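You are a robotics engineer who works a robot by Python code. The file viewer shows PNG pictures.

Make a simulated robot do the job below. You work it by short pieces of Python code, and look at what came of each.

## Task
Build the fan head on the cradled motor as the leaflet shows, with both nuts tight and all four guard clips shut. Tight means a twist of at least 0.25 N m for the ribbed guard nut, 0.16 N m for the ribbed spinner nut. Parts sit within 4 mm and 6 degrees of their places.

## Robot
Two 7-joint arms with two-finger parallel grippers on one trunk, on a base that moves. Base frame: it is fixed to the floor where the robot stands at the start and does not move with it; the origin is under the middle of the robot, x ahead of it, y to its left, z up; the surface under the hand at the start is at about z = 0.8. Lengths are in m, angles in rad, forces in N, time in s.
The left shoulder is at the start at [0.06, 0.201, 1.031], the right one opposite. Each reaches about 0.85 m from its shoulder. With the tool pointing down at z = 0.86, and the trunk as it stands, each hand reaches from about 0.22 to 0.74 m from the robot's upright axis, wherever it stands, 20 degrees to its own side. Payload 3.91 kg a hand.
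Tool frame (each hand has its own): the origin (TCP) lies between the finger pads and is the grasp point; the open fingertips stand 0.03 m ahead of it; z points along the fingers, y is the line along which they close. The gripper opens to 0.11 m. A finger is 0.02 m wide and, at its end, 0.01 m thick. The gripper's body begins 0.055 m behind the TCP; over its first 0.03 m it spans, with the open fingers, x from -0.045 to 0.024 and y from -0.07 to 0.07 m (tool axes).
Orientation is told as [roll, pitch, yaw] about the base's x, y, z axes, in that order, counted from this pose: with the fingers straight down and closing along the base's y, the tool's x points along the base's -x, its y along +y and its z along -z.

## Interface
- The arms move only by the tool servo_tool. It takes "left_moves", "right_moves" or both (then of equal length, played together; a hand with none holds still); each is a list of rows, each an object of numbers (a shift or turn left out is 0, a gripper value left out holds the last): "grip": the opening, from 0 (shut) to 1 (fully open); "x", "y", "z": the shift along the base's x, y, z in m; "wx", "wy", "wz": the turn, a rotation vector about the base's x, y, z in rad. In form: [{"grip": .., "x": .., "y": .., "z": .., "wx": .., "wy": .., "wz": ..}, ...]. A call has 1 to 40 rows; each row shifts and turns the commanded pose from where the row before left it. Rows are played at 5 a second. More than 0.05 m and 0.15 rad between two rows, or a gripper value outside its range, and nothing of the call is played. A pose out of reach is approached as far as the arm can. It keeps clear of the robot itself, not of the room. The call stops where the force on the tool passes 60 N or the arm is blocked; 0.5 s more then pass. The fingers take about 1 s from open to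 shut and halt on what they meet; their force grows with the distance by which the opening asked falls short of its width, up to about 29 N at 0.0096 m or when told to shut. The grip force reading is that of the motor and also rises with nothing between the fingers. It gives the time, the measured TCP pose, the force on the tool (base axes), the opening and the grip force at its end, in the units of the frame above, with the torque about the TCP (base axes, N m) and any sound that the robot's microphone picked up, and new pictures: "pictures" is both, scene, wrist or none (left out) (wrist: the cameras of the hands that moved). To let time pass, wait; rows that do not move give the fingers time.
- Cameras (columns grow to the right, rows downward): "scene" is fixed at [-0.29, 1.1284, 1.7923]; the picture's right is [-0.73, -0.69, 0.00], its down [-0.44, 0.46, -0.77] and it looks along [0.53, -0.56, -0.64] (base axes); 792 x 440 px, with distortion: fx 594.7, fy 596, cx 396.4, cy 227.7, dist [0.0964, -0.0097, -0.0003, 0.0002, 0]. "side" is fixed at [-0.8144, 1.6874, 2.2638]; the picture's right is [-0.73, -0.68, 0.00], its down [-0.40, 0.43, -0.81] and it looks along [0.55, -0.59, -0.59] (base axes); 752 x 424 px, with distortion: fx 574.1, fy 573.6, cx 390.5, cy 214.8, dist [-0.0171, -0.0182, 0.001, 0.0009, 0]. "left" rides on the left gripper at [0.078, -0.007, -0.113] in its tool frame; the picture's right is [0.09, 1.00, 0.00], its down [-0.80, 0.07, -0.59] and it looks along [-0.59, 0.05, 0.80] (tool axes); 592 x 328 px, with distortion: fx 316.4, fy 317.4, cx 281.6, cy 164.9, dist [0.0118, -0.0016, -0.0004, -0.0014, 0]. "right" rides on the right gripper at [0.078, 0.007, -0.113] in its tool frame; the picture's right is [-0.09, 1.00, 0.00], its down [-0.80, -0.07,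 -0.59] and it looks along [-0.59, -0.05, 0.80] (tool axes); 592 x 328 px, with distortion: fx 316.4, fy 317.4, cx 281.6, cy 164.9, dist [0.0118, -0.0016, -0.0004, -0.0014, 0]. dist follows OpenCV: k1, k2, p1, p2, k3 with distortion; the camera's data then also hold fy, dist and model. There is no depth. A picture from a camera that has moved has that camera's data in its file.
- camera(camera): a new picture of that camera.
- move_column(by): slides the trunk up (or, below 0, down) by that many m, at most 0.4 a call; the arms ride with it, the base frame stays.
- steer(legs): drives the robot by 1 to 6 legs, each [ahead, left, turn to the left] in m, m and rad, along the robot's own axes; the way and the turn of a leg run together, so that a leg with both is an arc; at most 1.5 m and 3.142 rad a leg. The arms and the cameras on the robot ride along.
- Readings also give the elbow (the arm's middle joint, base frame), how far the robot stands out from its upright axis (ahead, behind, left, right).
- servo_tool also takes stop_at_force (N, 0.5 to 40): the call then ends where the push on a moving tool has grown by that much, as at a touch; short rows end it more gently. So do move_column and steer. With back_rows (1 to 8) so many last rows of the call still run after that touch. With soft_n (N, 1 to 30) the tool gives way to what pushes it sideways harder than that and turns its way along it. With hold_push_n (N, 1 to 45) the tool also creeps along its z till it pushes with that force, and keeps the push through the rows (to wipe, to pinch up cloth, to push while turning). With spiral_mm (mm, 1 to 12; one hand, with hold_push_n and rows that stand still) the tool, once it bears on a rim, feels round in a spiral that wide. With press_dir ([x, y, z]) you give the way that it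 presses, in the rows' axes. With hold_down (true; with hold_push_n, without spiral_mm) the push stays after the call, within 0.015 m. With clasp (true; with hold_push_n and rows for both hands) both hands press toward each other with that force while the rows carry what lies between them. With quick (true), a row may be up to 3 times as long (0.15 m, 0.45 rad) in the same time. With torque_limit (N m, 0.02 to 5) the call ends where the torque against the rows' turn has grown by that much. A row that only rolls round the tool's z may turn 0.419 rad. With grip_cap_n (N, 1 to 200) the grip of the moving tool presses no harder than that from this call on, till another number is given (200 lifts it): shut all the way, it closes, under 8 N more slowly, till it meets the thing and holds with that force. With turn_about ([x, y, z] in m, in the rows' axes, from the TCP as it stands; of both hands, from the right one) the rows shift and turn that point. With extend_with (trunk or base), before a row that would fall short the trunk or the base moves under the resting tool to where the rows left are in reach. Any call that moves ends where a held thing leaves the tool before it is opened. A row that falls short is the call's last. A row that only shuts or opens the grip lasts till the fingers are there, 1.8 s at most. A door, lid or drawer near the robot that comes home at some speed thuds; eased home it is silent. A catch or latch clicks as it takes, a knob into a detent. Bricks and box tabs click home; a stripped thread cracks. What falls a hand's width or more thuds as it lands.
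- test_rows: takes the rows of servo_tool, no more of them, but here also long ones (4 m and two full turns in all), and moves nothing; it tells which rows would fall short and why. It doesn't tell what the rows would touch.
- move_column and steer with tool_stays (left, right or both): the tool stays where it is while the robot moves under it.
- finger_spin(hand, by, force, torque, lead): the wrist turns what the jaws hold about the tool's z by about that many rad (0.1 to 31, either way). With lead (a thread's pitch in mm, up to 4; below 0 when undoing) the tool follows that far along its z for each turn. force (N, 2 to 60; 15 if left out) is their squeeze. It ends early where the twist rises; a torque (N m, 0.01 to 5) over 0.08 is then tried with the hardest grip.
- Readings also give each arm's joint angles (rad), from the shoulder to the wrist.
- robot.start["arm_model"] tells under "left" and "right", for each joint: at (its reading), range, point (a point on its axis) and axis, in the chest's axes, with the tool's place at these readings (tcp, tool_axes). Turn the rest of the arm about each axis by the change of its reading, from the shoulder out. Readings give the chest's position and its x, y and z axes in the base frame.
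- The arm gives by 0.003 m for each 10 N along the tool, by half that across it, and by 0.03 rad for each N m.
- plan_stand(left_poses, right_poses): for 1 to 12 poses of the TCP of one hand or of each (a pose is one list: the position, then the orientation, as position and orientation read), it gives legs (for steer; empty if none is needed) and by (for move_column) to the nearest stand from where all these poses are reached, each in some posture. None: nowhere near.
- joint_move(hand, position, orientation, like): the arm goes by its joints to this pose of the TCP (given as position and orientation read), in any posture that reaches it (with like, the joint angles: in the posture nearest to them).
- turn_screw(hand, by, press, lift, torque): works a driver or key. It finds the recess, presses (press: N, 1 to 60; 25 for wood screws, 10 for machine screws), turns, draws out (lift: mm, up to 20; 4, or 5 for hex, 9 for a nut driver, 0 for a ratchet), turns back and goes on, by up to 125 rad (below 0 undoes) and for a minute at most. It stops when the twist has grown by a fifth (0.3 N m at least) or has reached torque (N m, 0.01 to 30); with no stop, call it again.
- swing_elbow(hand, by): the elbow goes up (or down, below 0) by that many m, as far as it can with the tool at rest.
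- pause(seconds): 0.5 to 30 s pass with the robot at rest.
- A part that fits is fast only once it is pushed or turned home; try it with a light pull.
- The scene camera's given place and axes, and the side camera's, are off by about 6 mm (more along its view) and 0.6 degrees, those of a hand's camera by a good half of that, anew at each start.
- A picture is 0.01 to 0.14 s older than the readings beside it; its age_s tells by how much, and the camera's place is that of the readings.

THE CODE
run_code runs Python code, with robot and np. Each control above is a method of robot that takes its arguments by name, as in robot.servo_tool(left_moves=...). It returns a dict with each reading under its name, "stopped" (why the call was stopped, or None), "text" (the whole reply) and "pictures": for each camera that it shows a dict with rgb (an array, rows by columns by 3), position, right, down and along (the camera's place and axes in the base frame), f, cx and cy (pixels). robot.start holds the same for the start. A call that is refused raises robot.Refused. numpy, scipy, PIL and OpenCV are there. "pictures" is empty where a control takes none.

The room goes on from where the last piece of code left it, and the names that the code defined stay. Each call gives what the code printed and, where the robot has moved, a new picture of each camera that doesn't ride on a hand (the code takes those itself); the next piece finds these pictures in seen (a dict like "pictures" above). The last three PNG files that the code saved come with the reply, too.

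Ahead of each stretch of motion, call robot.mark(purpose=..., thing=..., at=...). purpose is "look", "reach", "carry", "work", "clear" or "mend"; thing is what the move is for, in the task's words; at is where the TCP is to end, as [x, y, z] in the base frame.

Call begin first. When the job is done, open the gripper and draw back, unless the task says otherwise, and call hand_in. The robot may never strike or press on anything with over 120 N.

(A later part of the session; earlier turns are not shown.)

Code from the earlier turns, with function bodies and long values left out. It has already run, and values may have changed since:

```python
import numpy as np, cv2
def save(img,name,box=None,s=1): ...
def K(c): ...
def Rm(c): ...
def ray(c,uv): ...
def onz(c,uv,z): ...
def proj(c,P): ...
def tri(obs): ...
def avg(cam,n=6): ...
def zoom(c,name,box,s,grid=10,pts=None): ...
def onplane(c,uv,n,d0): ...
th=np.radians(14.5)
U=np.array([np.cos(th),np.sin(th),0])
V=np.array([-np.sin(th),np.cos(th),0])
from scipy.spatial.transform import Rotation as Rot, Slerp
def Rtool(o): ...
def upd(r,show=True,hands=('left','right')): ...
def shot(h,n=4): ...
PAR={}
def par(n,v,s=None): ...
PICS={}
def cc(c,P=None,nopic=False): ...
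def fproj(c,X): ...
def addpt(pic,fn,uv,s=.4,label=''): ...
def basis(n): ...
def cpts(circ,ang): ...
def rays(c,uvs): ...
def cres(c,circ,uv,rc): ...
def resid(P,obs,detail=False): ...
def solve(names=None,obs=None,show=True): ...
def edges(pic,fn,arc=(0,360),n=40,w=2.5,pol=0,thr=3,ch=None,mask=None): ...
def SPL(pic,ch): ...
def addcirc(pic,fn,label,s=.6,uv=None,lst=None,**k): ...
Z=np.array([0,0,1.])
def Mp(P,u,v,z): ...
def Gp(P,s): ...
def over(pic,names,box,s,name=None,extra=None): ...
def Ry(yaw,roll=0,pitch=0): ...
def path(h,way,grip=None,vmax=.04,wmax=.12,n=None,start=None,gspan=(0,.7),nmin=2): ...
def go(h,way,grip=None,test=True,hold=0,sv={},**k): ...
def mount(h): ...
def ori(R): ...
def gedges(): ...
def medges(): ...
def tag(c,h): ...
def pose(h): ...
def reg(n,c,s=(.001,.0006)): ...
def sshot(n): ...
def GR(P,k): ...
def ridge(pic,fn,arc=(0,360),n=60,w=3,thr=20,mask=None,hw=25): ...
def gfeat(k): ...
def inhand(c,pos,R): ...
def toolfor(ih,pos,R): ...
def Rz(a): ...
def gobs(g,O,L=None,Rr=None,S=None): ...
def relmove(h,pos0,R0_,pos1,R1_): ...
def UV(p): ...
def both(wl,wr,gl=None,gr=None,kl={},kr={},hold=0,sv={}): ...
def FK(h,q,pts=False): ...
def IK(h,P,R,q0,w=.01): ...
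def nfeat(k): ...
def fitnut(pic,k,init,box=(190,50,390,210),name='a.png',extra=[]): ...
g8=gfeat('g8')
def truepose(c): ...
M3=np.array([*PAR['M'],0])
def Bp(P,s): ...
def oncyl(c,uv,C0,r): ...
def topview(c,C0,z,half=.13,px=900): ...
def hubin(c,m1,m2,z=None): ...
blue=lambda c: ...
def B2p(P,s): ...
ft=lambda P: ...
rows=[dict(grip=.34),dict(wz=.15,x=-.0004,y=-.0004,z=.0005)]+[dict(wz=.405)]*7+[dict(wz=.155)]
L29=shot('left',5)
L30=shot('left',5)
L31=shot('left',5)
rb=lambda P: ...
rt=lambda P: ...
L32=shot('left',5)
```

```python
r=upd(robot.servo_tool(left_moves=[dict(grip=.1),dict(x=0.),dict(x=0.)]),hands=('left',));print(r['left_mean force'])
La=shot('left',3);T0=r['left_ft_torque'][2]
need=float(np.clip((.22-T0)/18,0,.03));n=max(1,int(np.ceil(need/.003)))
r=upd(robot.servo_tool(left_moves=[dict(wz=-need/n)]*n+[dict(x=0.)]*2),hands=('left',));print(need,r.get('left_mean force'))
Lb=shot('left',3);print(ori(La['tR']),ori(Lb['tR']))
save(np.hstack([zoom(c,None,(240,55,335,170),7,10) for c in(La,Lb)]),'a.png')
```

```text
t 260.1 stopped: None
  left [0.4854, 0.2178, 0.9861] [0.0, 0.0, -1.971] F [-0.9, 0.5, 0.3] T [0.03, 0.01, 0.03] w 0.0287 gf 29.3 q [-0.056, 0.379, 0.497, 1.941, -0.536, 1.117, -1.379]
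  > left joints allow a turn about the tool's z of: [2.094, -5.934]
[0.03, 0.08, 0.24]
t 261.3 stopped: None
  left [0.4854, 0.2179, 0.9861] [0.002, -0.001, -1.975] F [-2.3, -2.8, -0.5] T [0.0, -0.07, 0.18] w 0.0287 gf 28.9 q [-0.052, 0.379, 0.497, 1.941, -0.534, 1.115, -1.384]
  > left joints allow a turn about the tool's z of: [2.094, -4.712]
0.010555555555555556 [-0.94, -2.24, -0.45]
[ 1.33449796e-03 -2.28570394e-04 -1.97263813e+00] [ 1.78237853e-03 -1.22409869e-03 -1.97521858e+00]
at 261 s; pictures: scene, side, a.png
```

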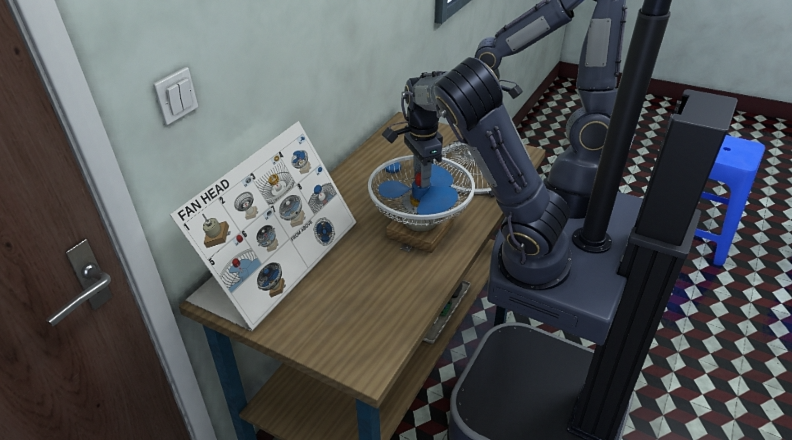

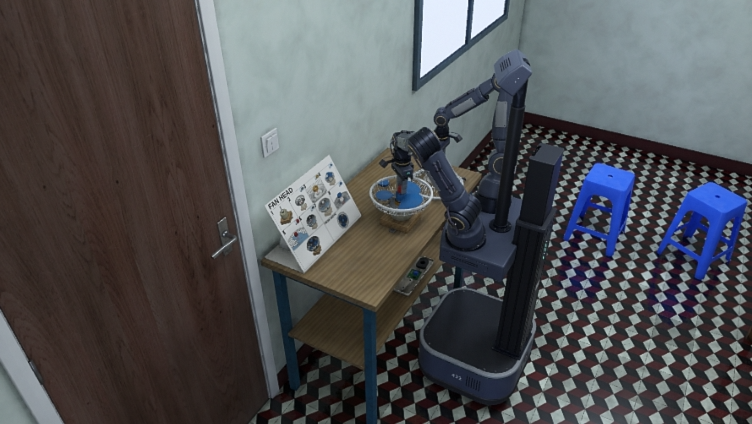

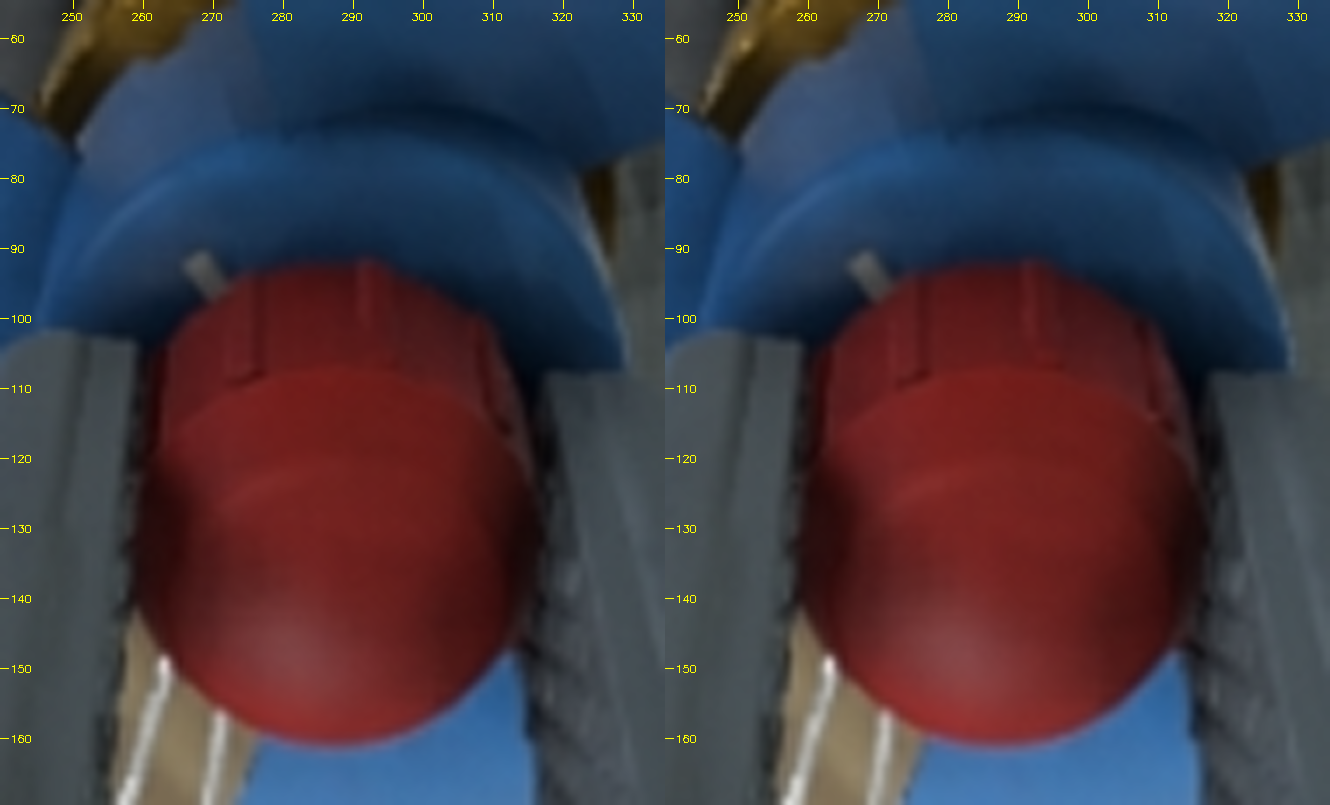

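```python
r=upd(robot.servo_tool(left_moves=[dict(wz=-.0025)]*2+[dict(x=0.)]*2),hands=('left',));print(r.get('left_mean force'))
Lb=shot('left',3);print(ori(Lb['tR']))
# front guard model meanwhile
par('FG',PAR['p_fhub']);par('fg',[.0225,.135,.047,.095,.012,.008]) # hub r, rim outer r, rim top drop, ring r, ring drop, hub height
def FR(P,k): return Rot.from_rotvec([P[k][3],P[k][4],0]).apply(Z) if len(P[k])>3 else Z
def ffeat(k):
    return dict(hub=lambda P:(P[k][:3],P['fg'][0],FR(P,k)),rim=lambda P:(P[k][:3]-FR(P,k)*P['fg'][2],P['fg'][1],FR(P,k)),ring=lambda P:(P[k][:3]-FR(P,k)*P['fg'][4],P['fg'][3],FR(P,k)),hubb=lambda P:(P[k][:3]-FR(P,k)*P['fg'][5],P['fg'][0],FR(P,k)))
f=ffeat('FG')
over('R24',list(f.values()),(90,0,470,210),3.5,'a.png');over('R0',list(f.values()),(130,30,330,200),6,'b.png');over('R1',list(f.values()),(0,0,220,110),6,'c.png');
```

```text
t 262.2 stopped: None
  left [0.4853, 0.2179, 0.9861] [0.006, -0.004, -1.977] F [0.5, -0.7, 0.0] T [-0.07, -0.12, 0.21] w 0.0287 gf 28.9 q [-0.052, 0.375, 0.499, 1.944, -0.532, 1.112, -1.388]
  > left joints allow a turn about the tool's z of: [2.269, -4.712]
[0.79, -0.96, 0.02]
[ 0.00547622 -0.00319198 -1.97771423]
at 262 s; pictures: scene, side, a.png, b.png, c.png
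```

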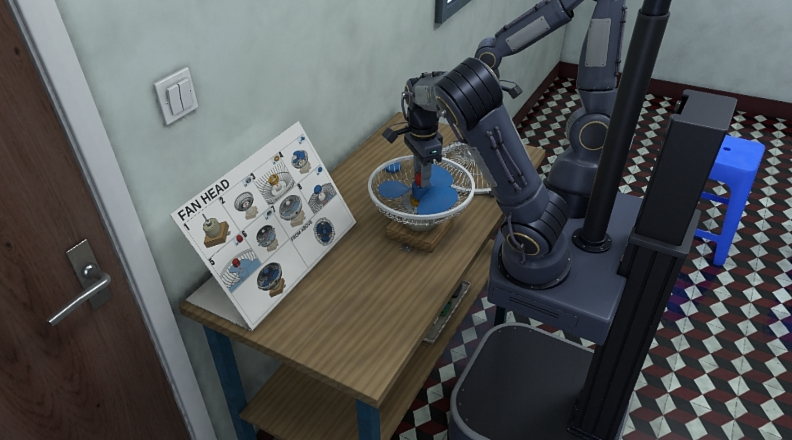

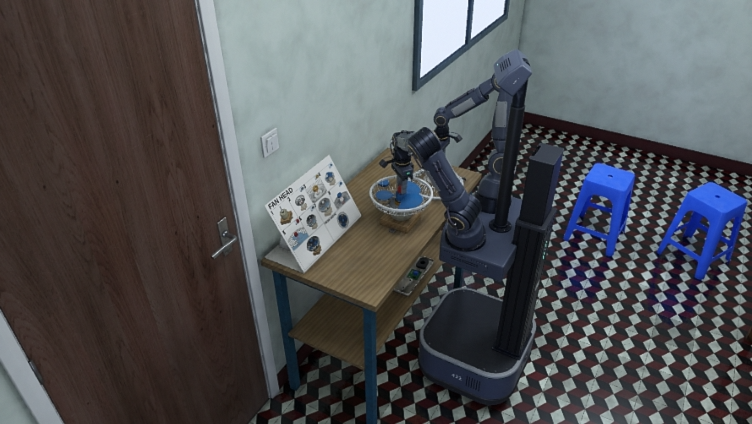

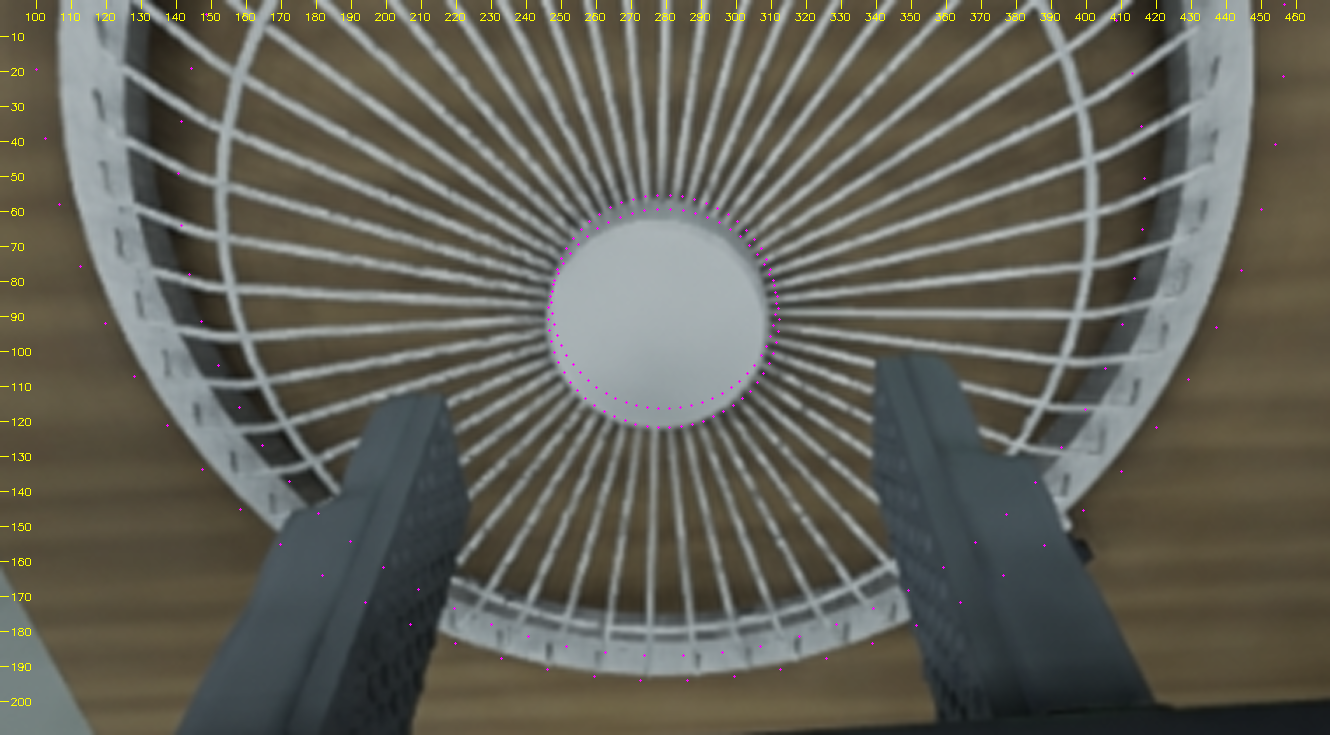

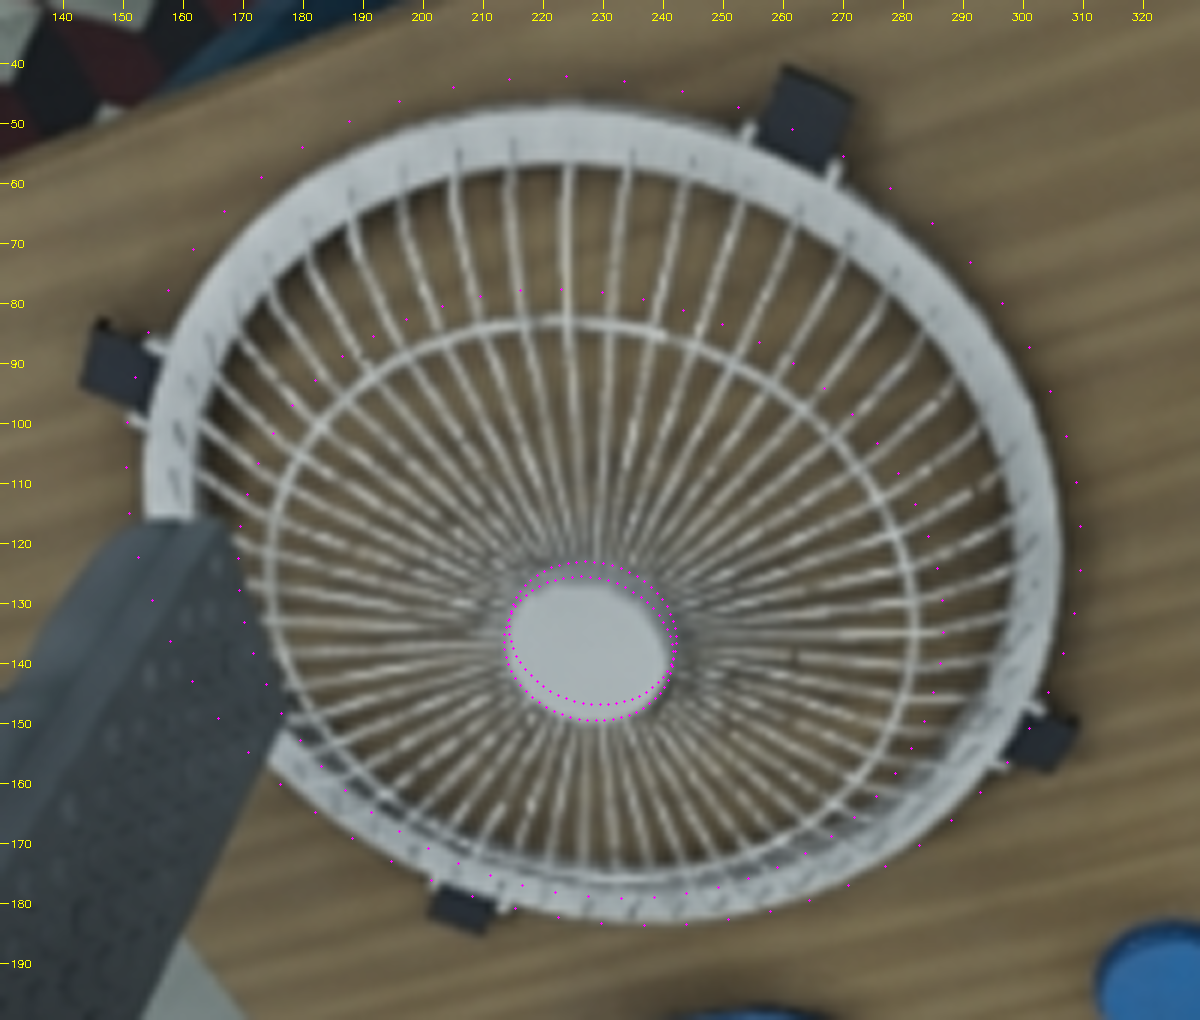

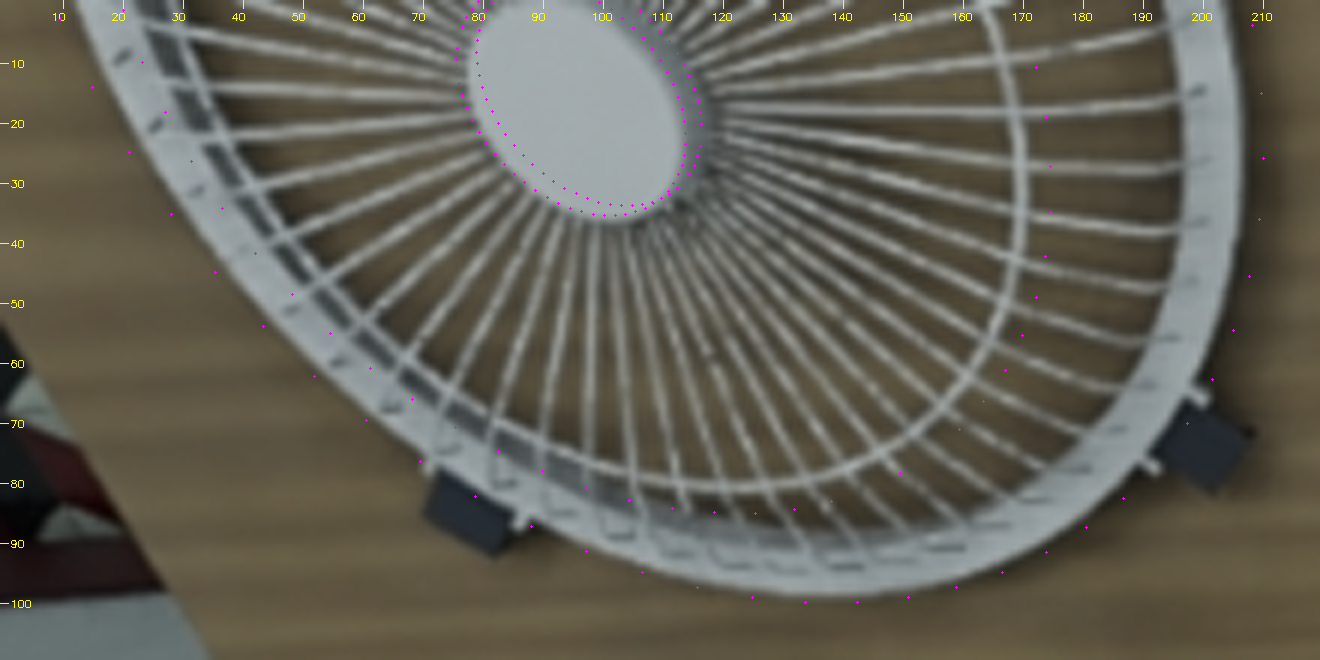

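```python
Pw=M3+.25*V-.02*U+[0,0,1.09]
robot.mark(purpose='clear',thing='spinner nut',at=Pw.tolist())
p,R=pose('left')
rows=[dict(grip=.36)]+path('left',[(p+[0,0,.05],Ry(-1.85)),(M3+.08*V+[0,0,1.07],Ry(-1.1)),(Pw,Ry(th))],vmax=.035,wmax=.125)
for r_ in rows[5:]: r_['grip']=0.
print(len(rows),robot.test_rows(left_moves=rows)['text'])
upd(robot.servo_tool(left_moves=rows),hands=('left',))
L33=shot('left',6);reg('L33',L33)
PAR['fg'][:]=[.0218,.1305,.047,.091,.018,.008];PAR['FG'][:]+=[.001,-.001,0]
OF=[]
for it,w in enumerate((4,2.5,2)):
    for pic in('R24','R0','R1'):
        fm=(lambda p:(p[1]>110 and 165<p[0]<226) or (p[1]>98 and 336<p[0]<400 and p[1]>98+(p[0]-360)) ) if pic=='R24' else (lambda p:p[0]<180 and p[1]>112) if pic=='R0' else None
        addcirc(pic,f['hub'],'hub',pol=-1,n=30,thr=12,w=2.5,lst=OF,s=.6)
        e=edges(pic,f['rim'],pol=-1,n=90,thr=30,w=w);e=[q for q in e if not(fm and fm(q))]
        addcirc(pic,f['rim'],'rim',uv=e,lst=OF,s=.8)
        if it: addcirc(pic,f['ring'],'ring',uv=ridge(pic,f['ring'],thr=12,w=w,n=90,mask=fm),s=.5,lst=OF)
    if it==0:
        addcirc('R24',f['ring'],'ring',uv=[(153,55),(401.5,55),(280,180),(157,25),(396,25)],lst=OF);addcirc('R0',f['ring'],'ring',uv=[(224,83),(282,132),(230,176),(174.5,125)],lst=OF)
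    solve(['FG','fg','pic_R24'],OF,show=it==2)
resid(PAR,OF,True)
im=over('R24',list(f.values()),(220,40,340,140),9,'a.png');over('S0',list(f.values()),(420,130,530,205),10,'b.png');zoom(L33,'c.png',(0,0,300,200),4);
```

```text
21 every row is in reach
t 267.3 stopped: None
  left [0.4053, 0.4552, 1.0907] [0.002, 0.006, 0.243] F [0.2, -0.3, 0.6] T [0.03, 0.06, 0.02] w 0.0002 gf 23.2 q [0.227, -0.037, 0.082, 1.737, -0.351, 1.403, -0.094]
  > left joints allow a turn about the tool's z of: [2.793, -2.967]
FG [ 0.5615 -0.1027  0.8545] +- [0.2 0.2 0.4]
fg [0.0218 0.1303 0.0448 0.0878 0.0144 0.008 ] +- [1.e-01 2.e-01 3.e-01 1.e-01 3.e-01 1.e+03]
R24 hub ('n', 30, 'mean', np.float64(-0.09), 'sd', np.float64(0.43))
R24 rim ('n', 40, 'mean', np.float64(0.05), 'sd', np.float64(0.25))
R24 ring ('n', 44, 'mean', np.float64(-0.08), 'sd', np.float64(0.1))
R0 hub ('n', 30, 'mean', np.float64(0.04), 'sd', np.float64(0.44))
R0 rim ('n', 75, 'mean', np.float64(-0.11), 'sd', np.float64(0.24))
R0 ring ('n', 78, 'mean', np.float64(0.04), 'sd', np.float64(0.14))
R1 hub ('n', 25, 'mean', np.float64(0.16), 'sd', np.float64(0.42))
R1 rim ('n', 46, 'mean', np.float64(0.0), 'sd', np.float64(0.23))
R1 ring ('n', 50, 'mean', np.float64(0.09), 'sd', np.float64(0.17))
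at 267 s; pictures: scene, side, a.png, b.png, c.png
```

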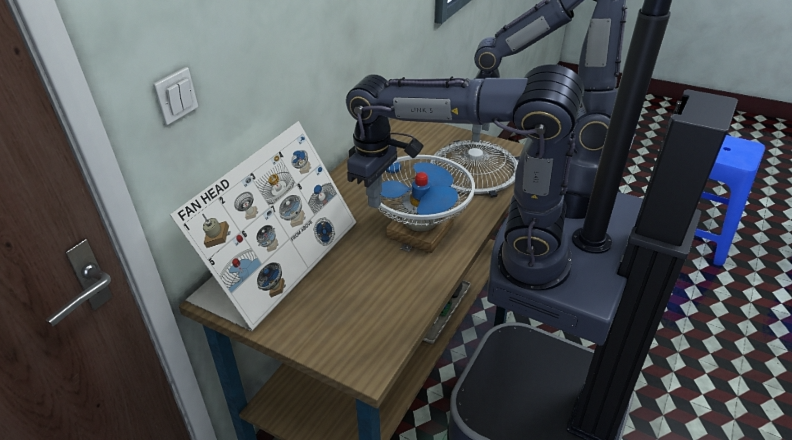

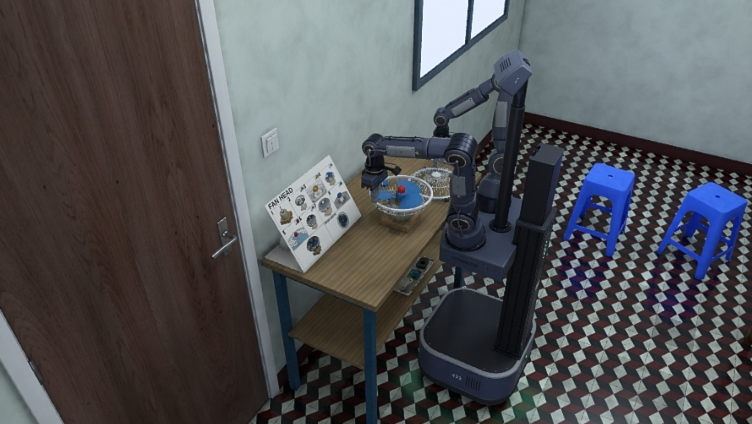

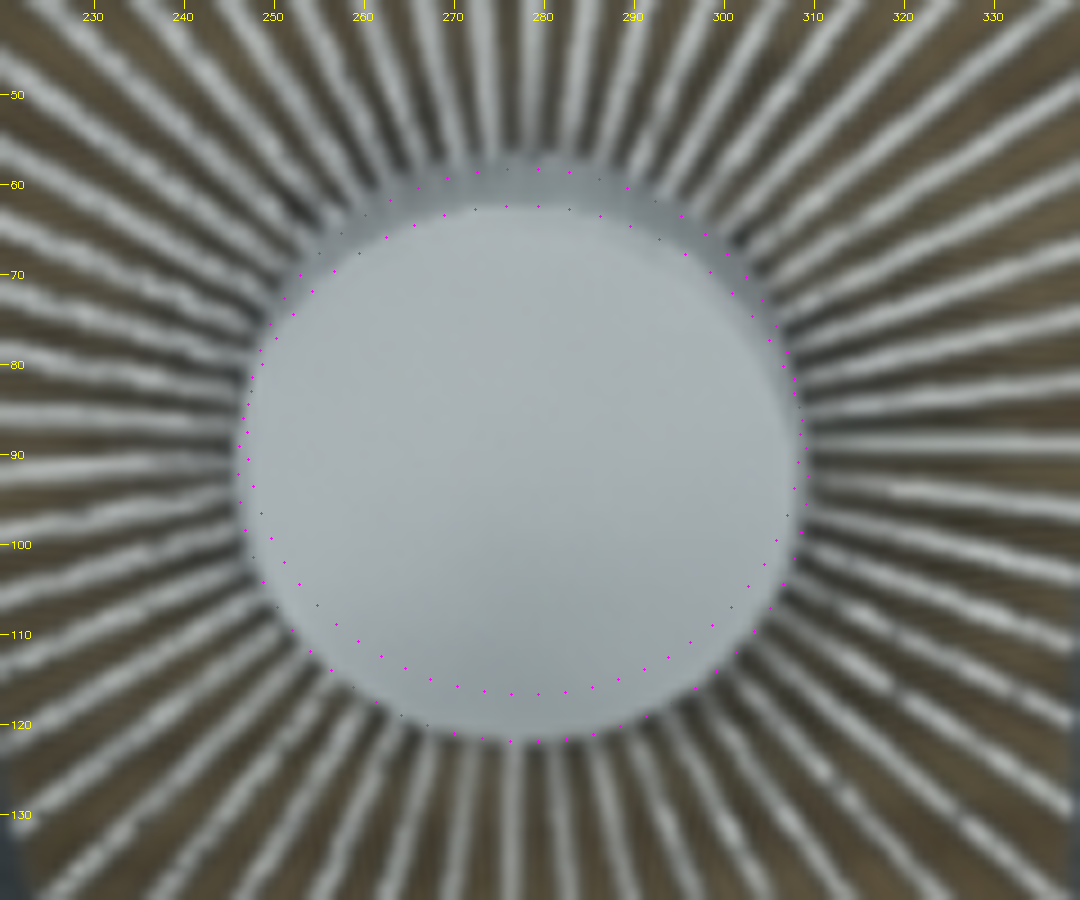

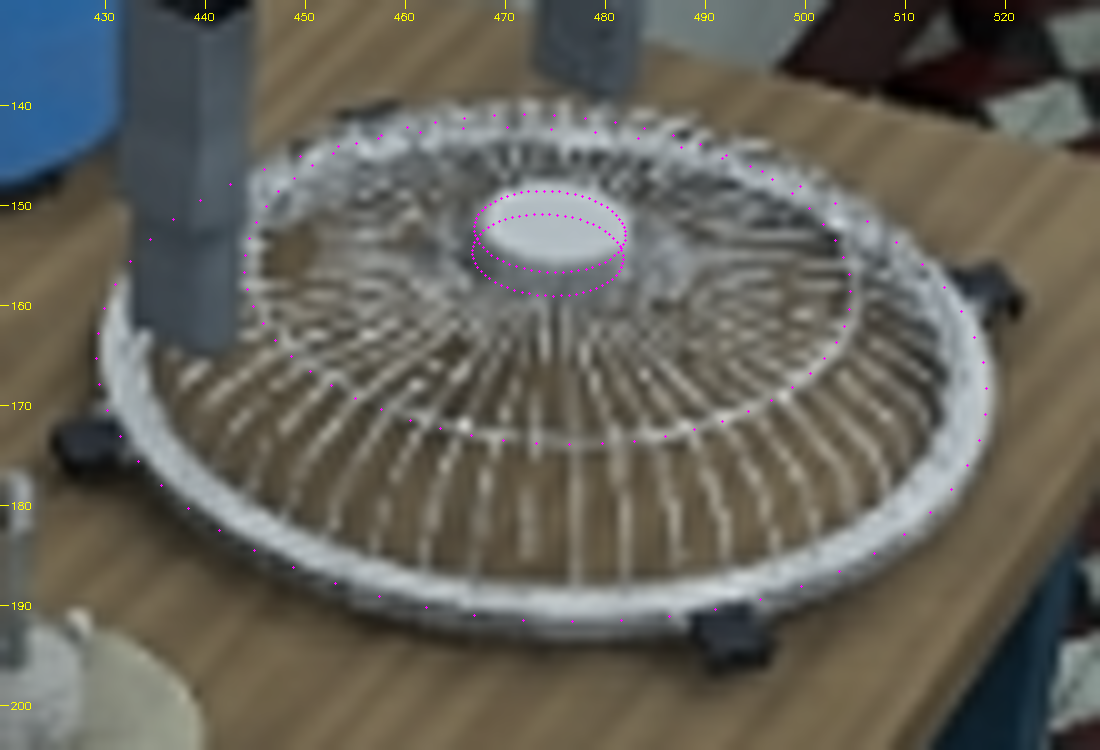

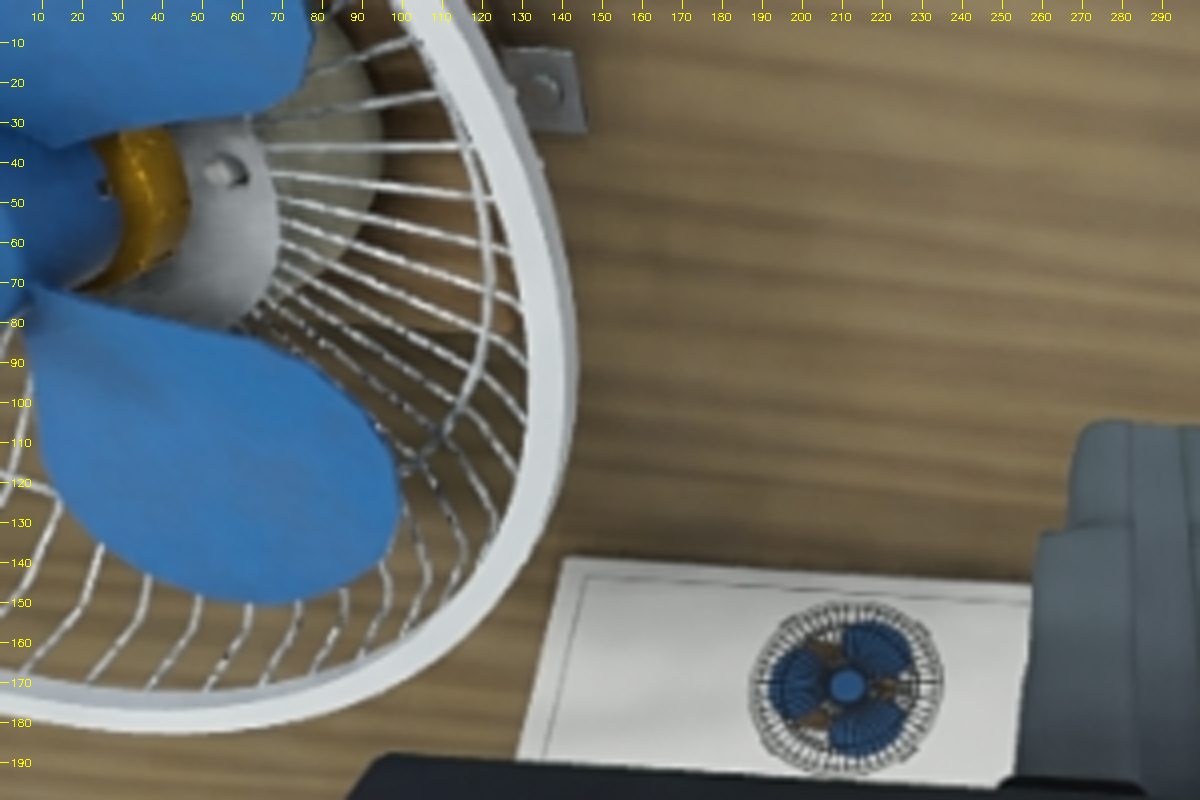

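```python
FG=PAR['FG'].copy()
for pic,uvs in {'R0':[(260,40.3),(271.7,46),(253.8,52.5),(268.5,57.5)],'R1':[(201.8,82),(207.5,73.3),(199.5,65.7),(191.7,77.2),(70.3,85.2),(82.3,92.5)]}.items():
    for uv in uvs:
        d=onz(cc(PICS[pic]),uv,.809)-FG;print(pic,uv,np.degrees(np.arctan2(d[1],d[0])).round(1),np.linalg.norm(d[:2]).round(4))
robot.mark(purpose='reach',thing='front guard',at=[float(FG[0]),float(FG[1]),.877])
rows=path('right',[([FG[0],FG[1],.90],Ry(th)),([FG[0],FG[1],.8772],Ry(th))],.5,vmax=.018)
r=upd(robot.servo_tool(right_moves=rows+[{'x':0.}]),hands=('right',))
R34=shot('right',6);reg('R34',R34);print(R34['tp'])
over('R34',list(f.values()),(90,0,470,210),3.5,'a.png');
```

```text
R0 (260, 40.3) 153.2 0.1512
R0 (271.7, 46) 146.1 0.1511
R0 (253.8, 52.5) 154.5 0.1312
R0 (268.5, 57.5) 144.6 0.1339
R1 (201.8, 82) 56.2 0.1498
R1 (207.5, 73.3) 63.0 0.1494
R1 (199.5, 65.7) 64.5 0.1339
R1 (191.7, 77.2) 54.3 0.1338
R1 (70.3, 85.2) -33.8 0.1468
R1 (82.3, 92.5) -26.4 0.1473
t 268.9 stopped: None
  right [0.5587, -0.1038, 0.8776] [0.005, -0.003, 0.251] F [-0.2, 0.7, 1.1] T [-0.02, -0.01, 0.0] w 0.0554 gf 0.2 q [-0.234, 0.393, -0.333, 2.14, -0.377, 0.632, 0.222]
  > right joints allow a turn about the tool's z of: [4.189, -3.665]
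[ 0.55946903 -0.10419354  0.87794344]
at 269 s; pictures: scene, side, a.png
```

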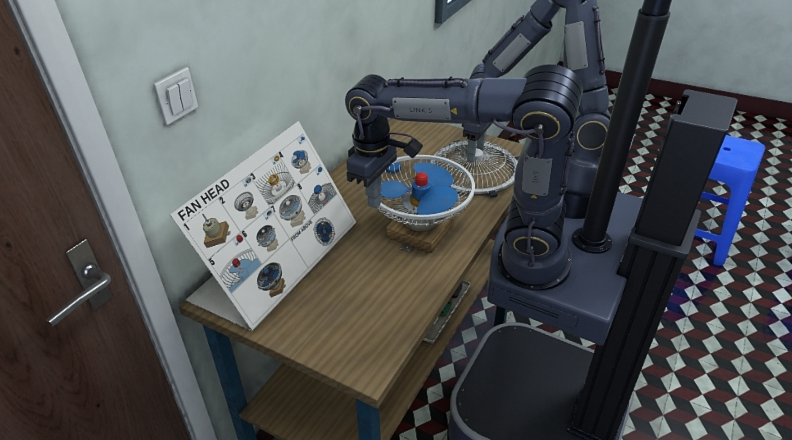

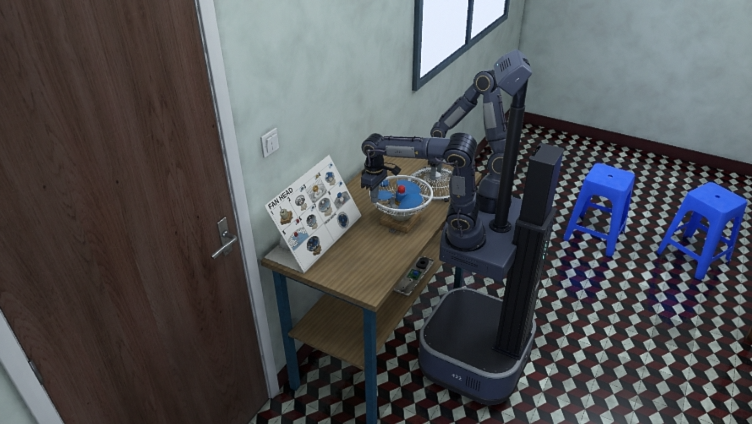

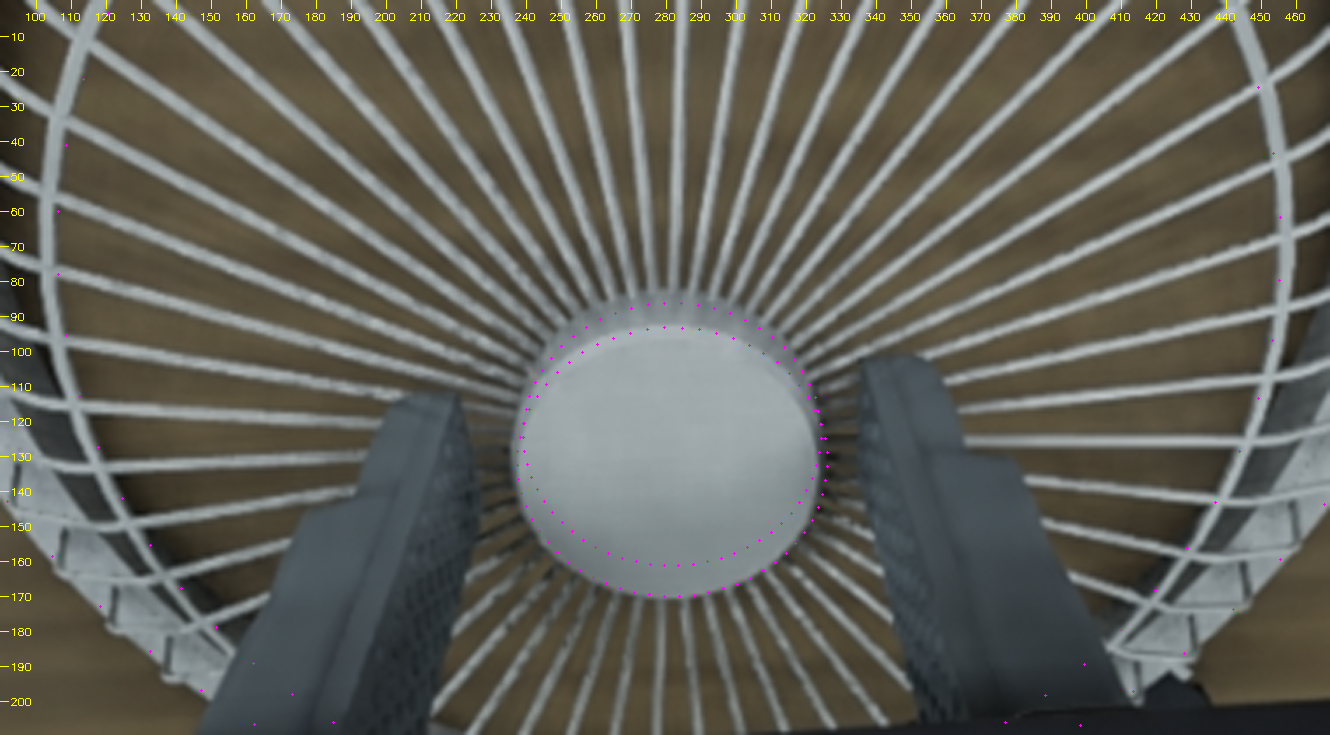

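```python
for it,w in enumerate((4,2)):
    addcirc('R34',f['hub'],'hub',pol=-1,n=30,thr=12,w=2.5,lst=OF,s=.8)
    addcirc('R34',f['ring'],'ring',uv=ridge('R34',f['ring'],thr=12,w=w,n=90,mask=lambda p:p[1]>150),s=.5,lst=OF)
    solve(['FG','fg','pic_R24','pic_R34'],OF,show=it==1)
tp,tR=truepose(R34);FG=PAR['FG'].copy();d=FG+[0,0,.0215]-tp;print(d)
r=upd(robot.servo_tool(right_moves=[dict(x=float(d[0]),y=float(d[1]),z=float(d[2])),dict(grip=.2)]),hands=('right',))
R35=shot('right',6);reg('R35',R35);print(R35['tp'])
def fitfront(pic,k,init,O=None,tilt=.03,ringmask=lambda p:p[1]>150):
    par(k,[*init,0,0],[1,1,1,tilt,tilt]);ff=ffeat(k);O=[] if O is None else O
    for it,w in enumerate((4,2)):
        addcirc(pic,ff['hub'],'hub',pol=-1,n=30,thr=12,w=2.5,lst=O,s=1.)
        addcirc(pic,ff['ring'],'ring',uv=ridge(pic,ff['ring'],thr=12,w=w,n=90,mask=ringmask),s=.5,lst=O)
        solve([k],O,show=it==1)
    resid(PAR,O,True);c=PICS[pic];print('in hand',(c['tR'].T@(PAR[k][:3]-c['tp'])).round(4),(c['tR'].T@FR(PAR,k)).round(4));return ff,O
ff,O=fitfront('R35','f35',FG)
over('R35',list(ff.values()),(90,0,470,210),3.5,'a.png');
```

```text
FG [ 0.5613 -0.1026  0.8547] +- [0.2 0.1 0.4]
fg [0.0219 0.1302 0.0447 0.0877 0.0143 0.008 ] +- [1.e-01 1.e-01 3.e-01 1.e-01 2.e-01 1.e+03]
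[ 0.00110638  0.00089039 -0.00030948]
t 269.8 stopped: None
  right [0.5609, -0.1031, 0.8784] [0.002, 0.001, 0.252] F [-0.1, -0.2, 3.3] T [-0.05, 0.03, -0.01] w 0.0432 gf 29.2 q [-0.234, 0.398, -0.332, 2.131, -0.375, 0.639, 0.223]
  > right joints allow a turn about the tool's z of: [4.189, -3.665]
[ 0.56128371 -0.10299906  0.87848289]
f35 [ 0.5607 -0.1034  0.8565  0.0057  0.0035] +- [0.1 0.1 0.1 2.6 4.5]
R35 hub ('n', 27, 'mean', np.float64(0.2), 'sd', np.float64(0.77))
R35 ring ('n', 26, 'mean', np.float64(-0.0), 'sd', np.float64(0.3))
in hand [ 0.0006 -0.0003  0.022 ] [-0.0013 -0.0046 -1.    ]
at 270 s; pictures: scene, side, a.png
```

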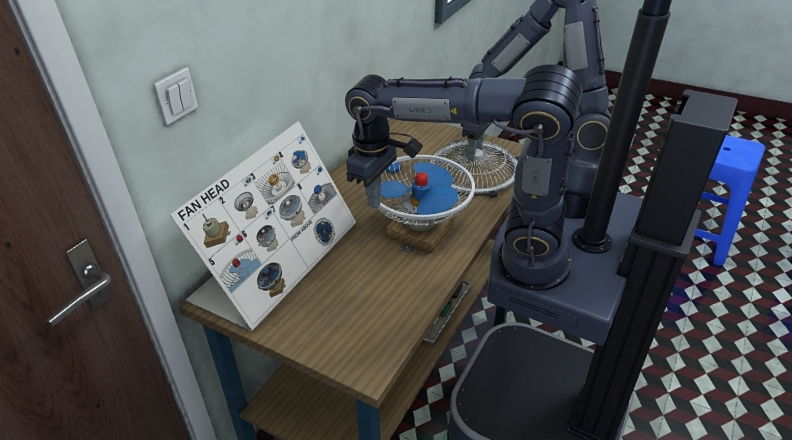

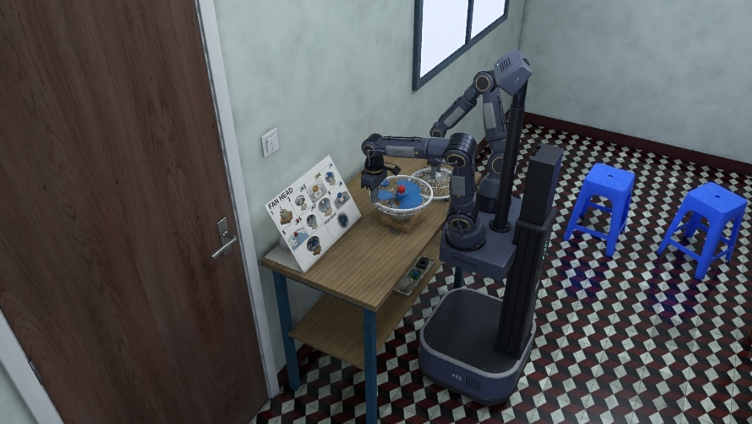

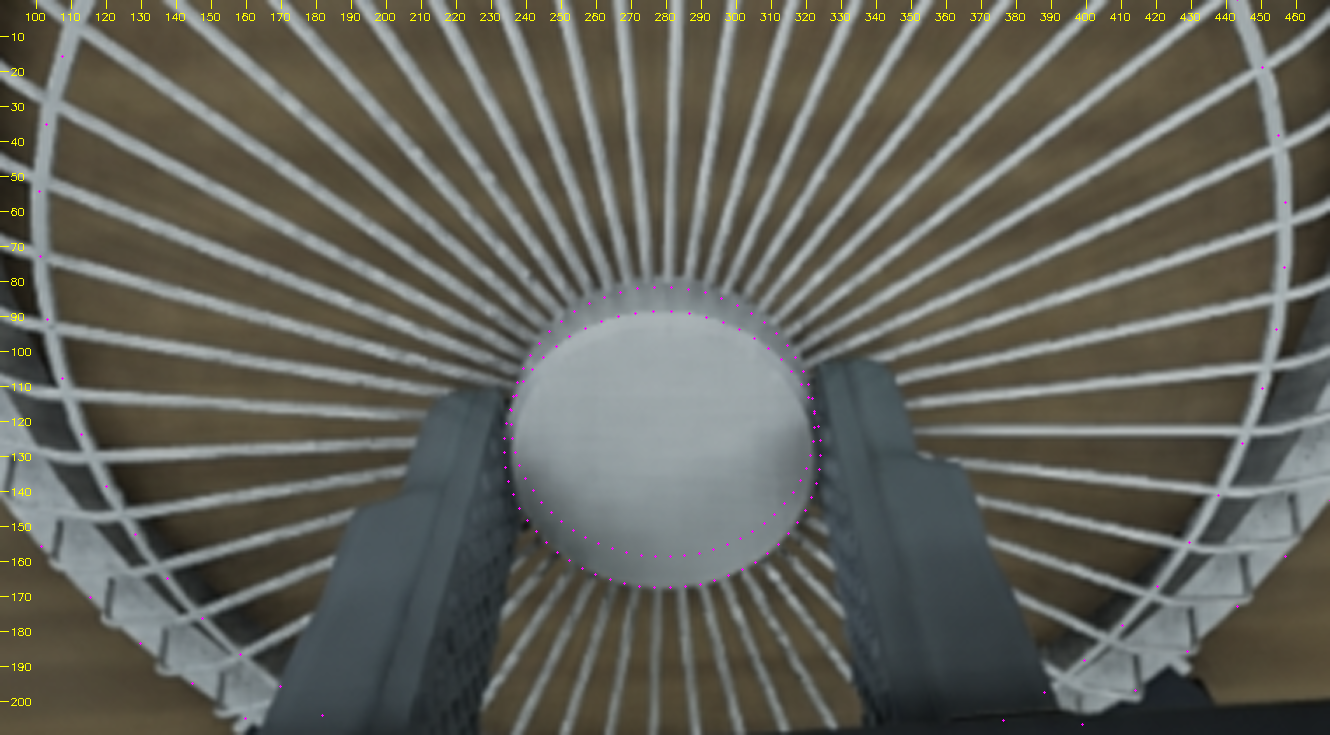

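```python
Mg=(PAR['M']+PAR['g8'][:2])/2
robot.mark(purpose='carry',thing='front guard',at=[float(Mg[0]),float(Mg[1]),1.022])
p,R=pose('right');Rt=Ry(th-.003)
go('right',[(p+[0,0,.10],R),(p+.035*V+[0,0,.185],Rt),([Mg[0]+.012,Mg[1]-.045,1.082],Rt),([Mg[0],Mg[1],1.066],Rt),([Mg[0],Mg[1],1.038],Rt)],vmax=.033,hold=2)
R36=shot('right',6);reg('R36',R36);L36=shot('left',6);reg('L36',L36);S36=sshot('S36');print(R36['tp'])
ff,O36=fitfront('R36','f36',R36['tp']+R36['tR']@np.array([.0006,0,.022]))
over('R36',list(ff.values())+[g8['rimo'],g8['ring']],(0,0,592,220),2.5,'a.png');over('L36',list(ff.values())+[g8['rimo']],(0,0,260,240),4.5,'b.png');
```

```text
t 274.6 stopped: None
  right [0.487, 0.2178, 1.0362] [-0.002, -0.001, 0.252] F [0.0, -0.4, -1.8] T [0.0, -0.01, -0.04] w 0.0432 gf 29.4 q [-0.822, 0.66, 0.021, 1.484, -0.257, 1.272, 0.944]
  > right joints allow a turn about the tool's z of: [2.967, -4.363]
[0.4879412  0.2176671  1.03614106]
f36 [ 0.4876  0.2172  1.0141  0.0043 -0.0061] +- [0.1 0.1 0.1 2.6 4.5]
R36 hub ('n', 26, 'mean', np.float64(0.21), 'sd', np.float64(0.84))
R36 ring ('n', 26, 'mean', np.float64(-0.02), 'sd', np.float64(0.31))
in hand [ 0.0005 -0.0003  0.0221] [ 0.006  -0.0039 -1.    ]
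at 275 s; pictures: scene, side, a.png, b.png
```

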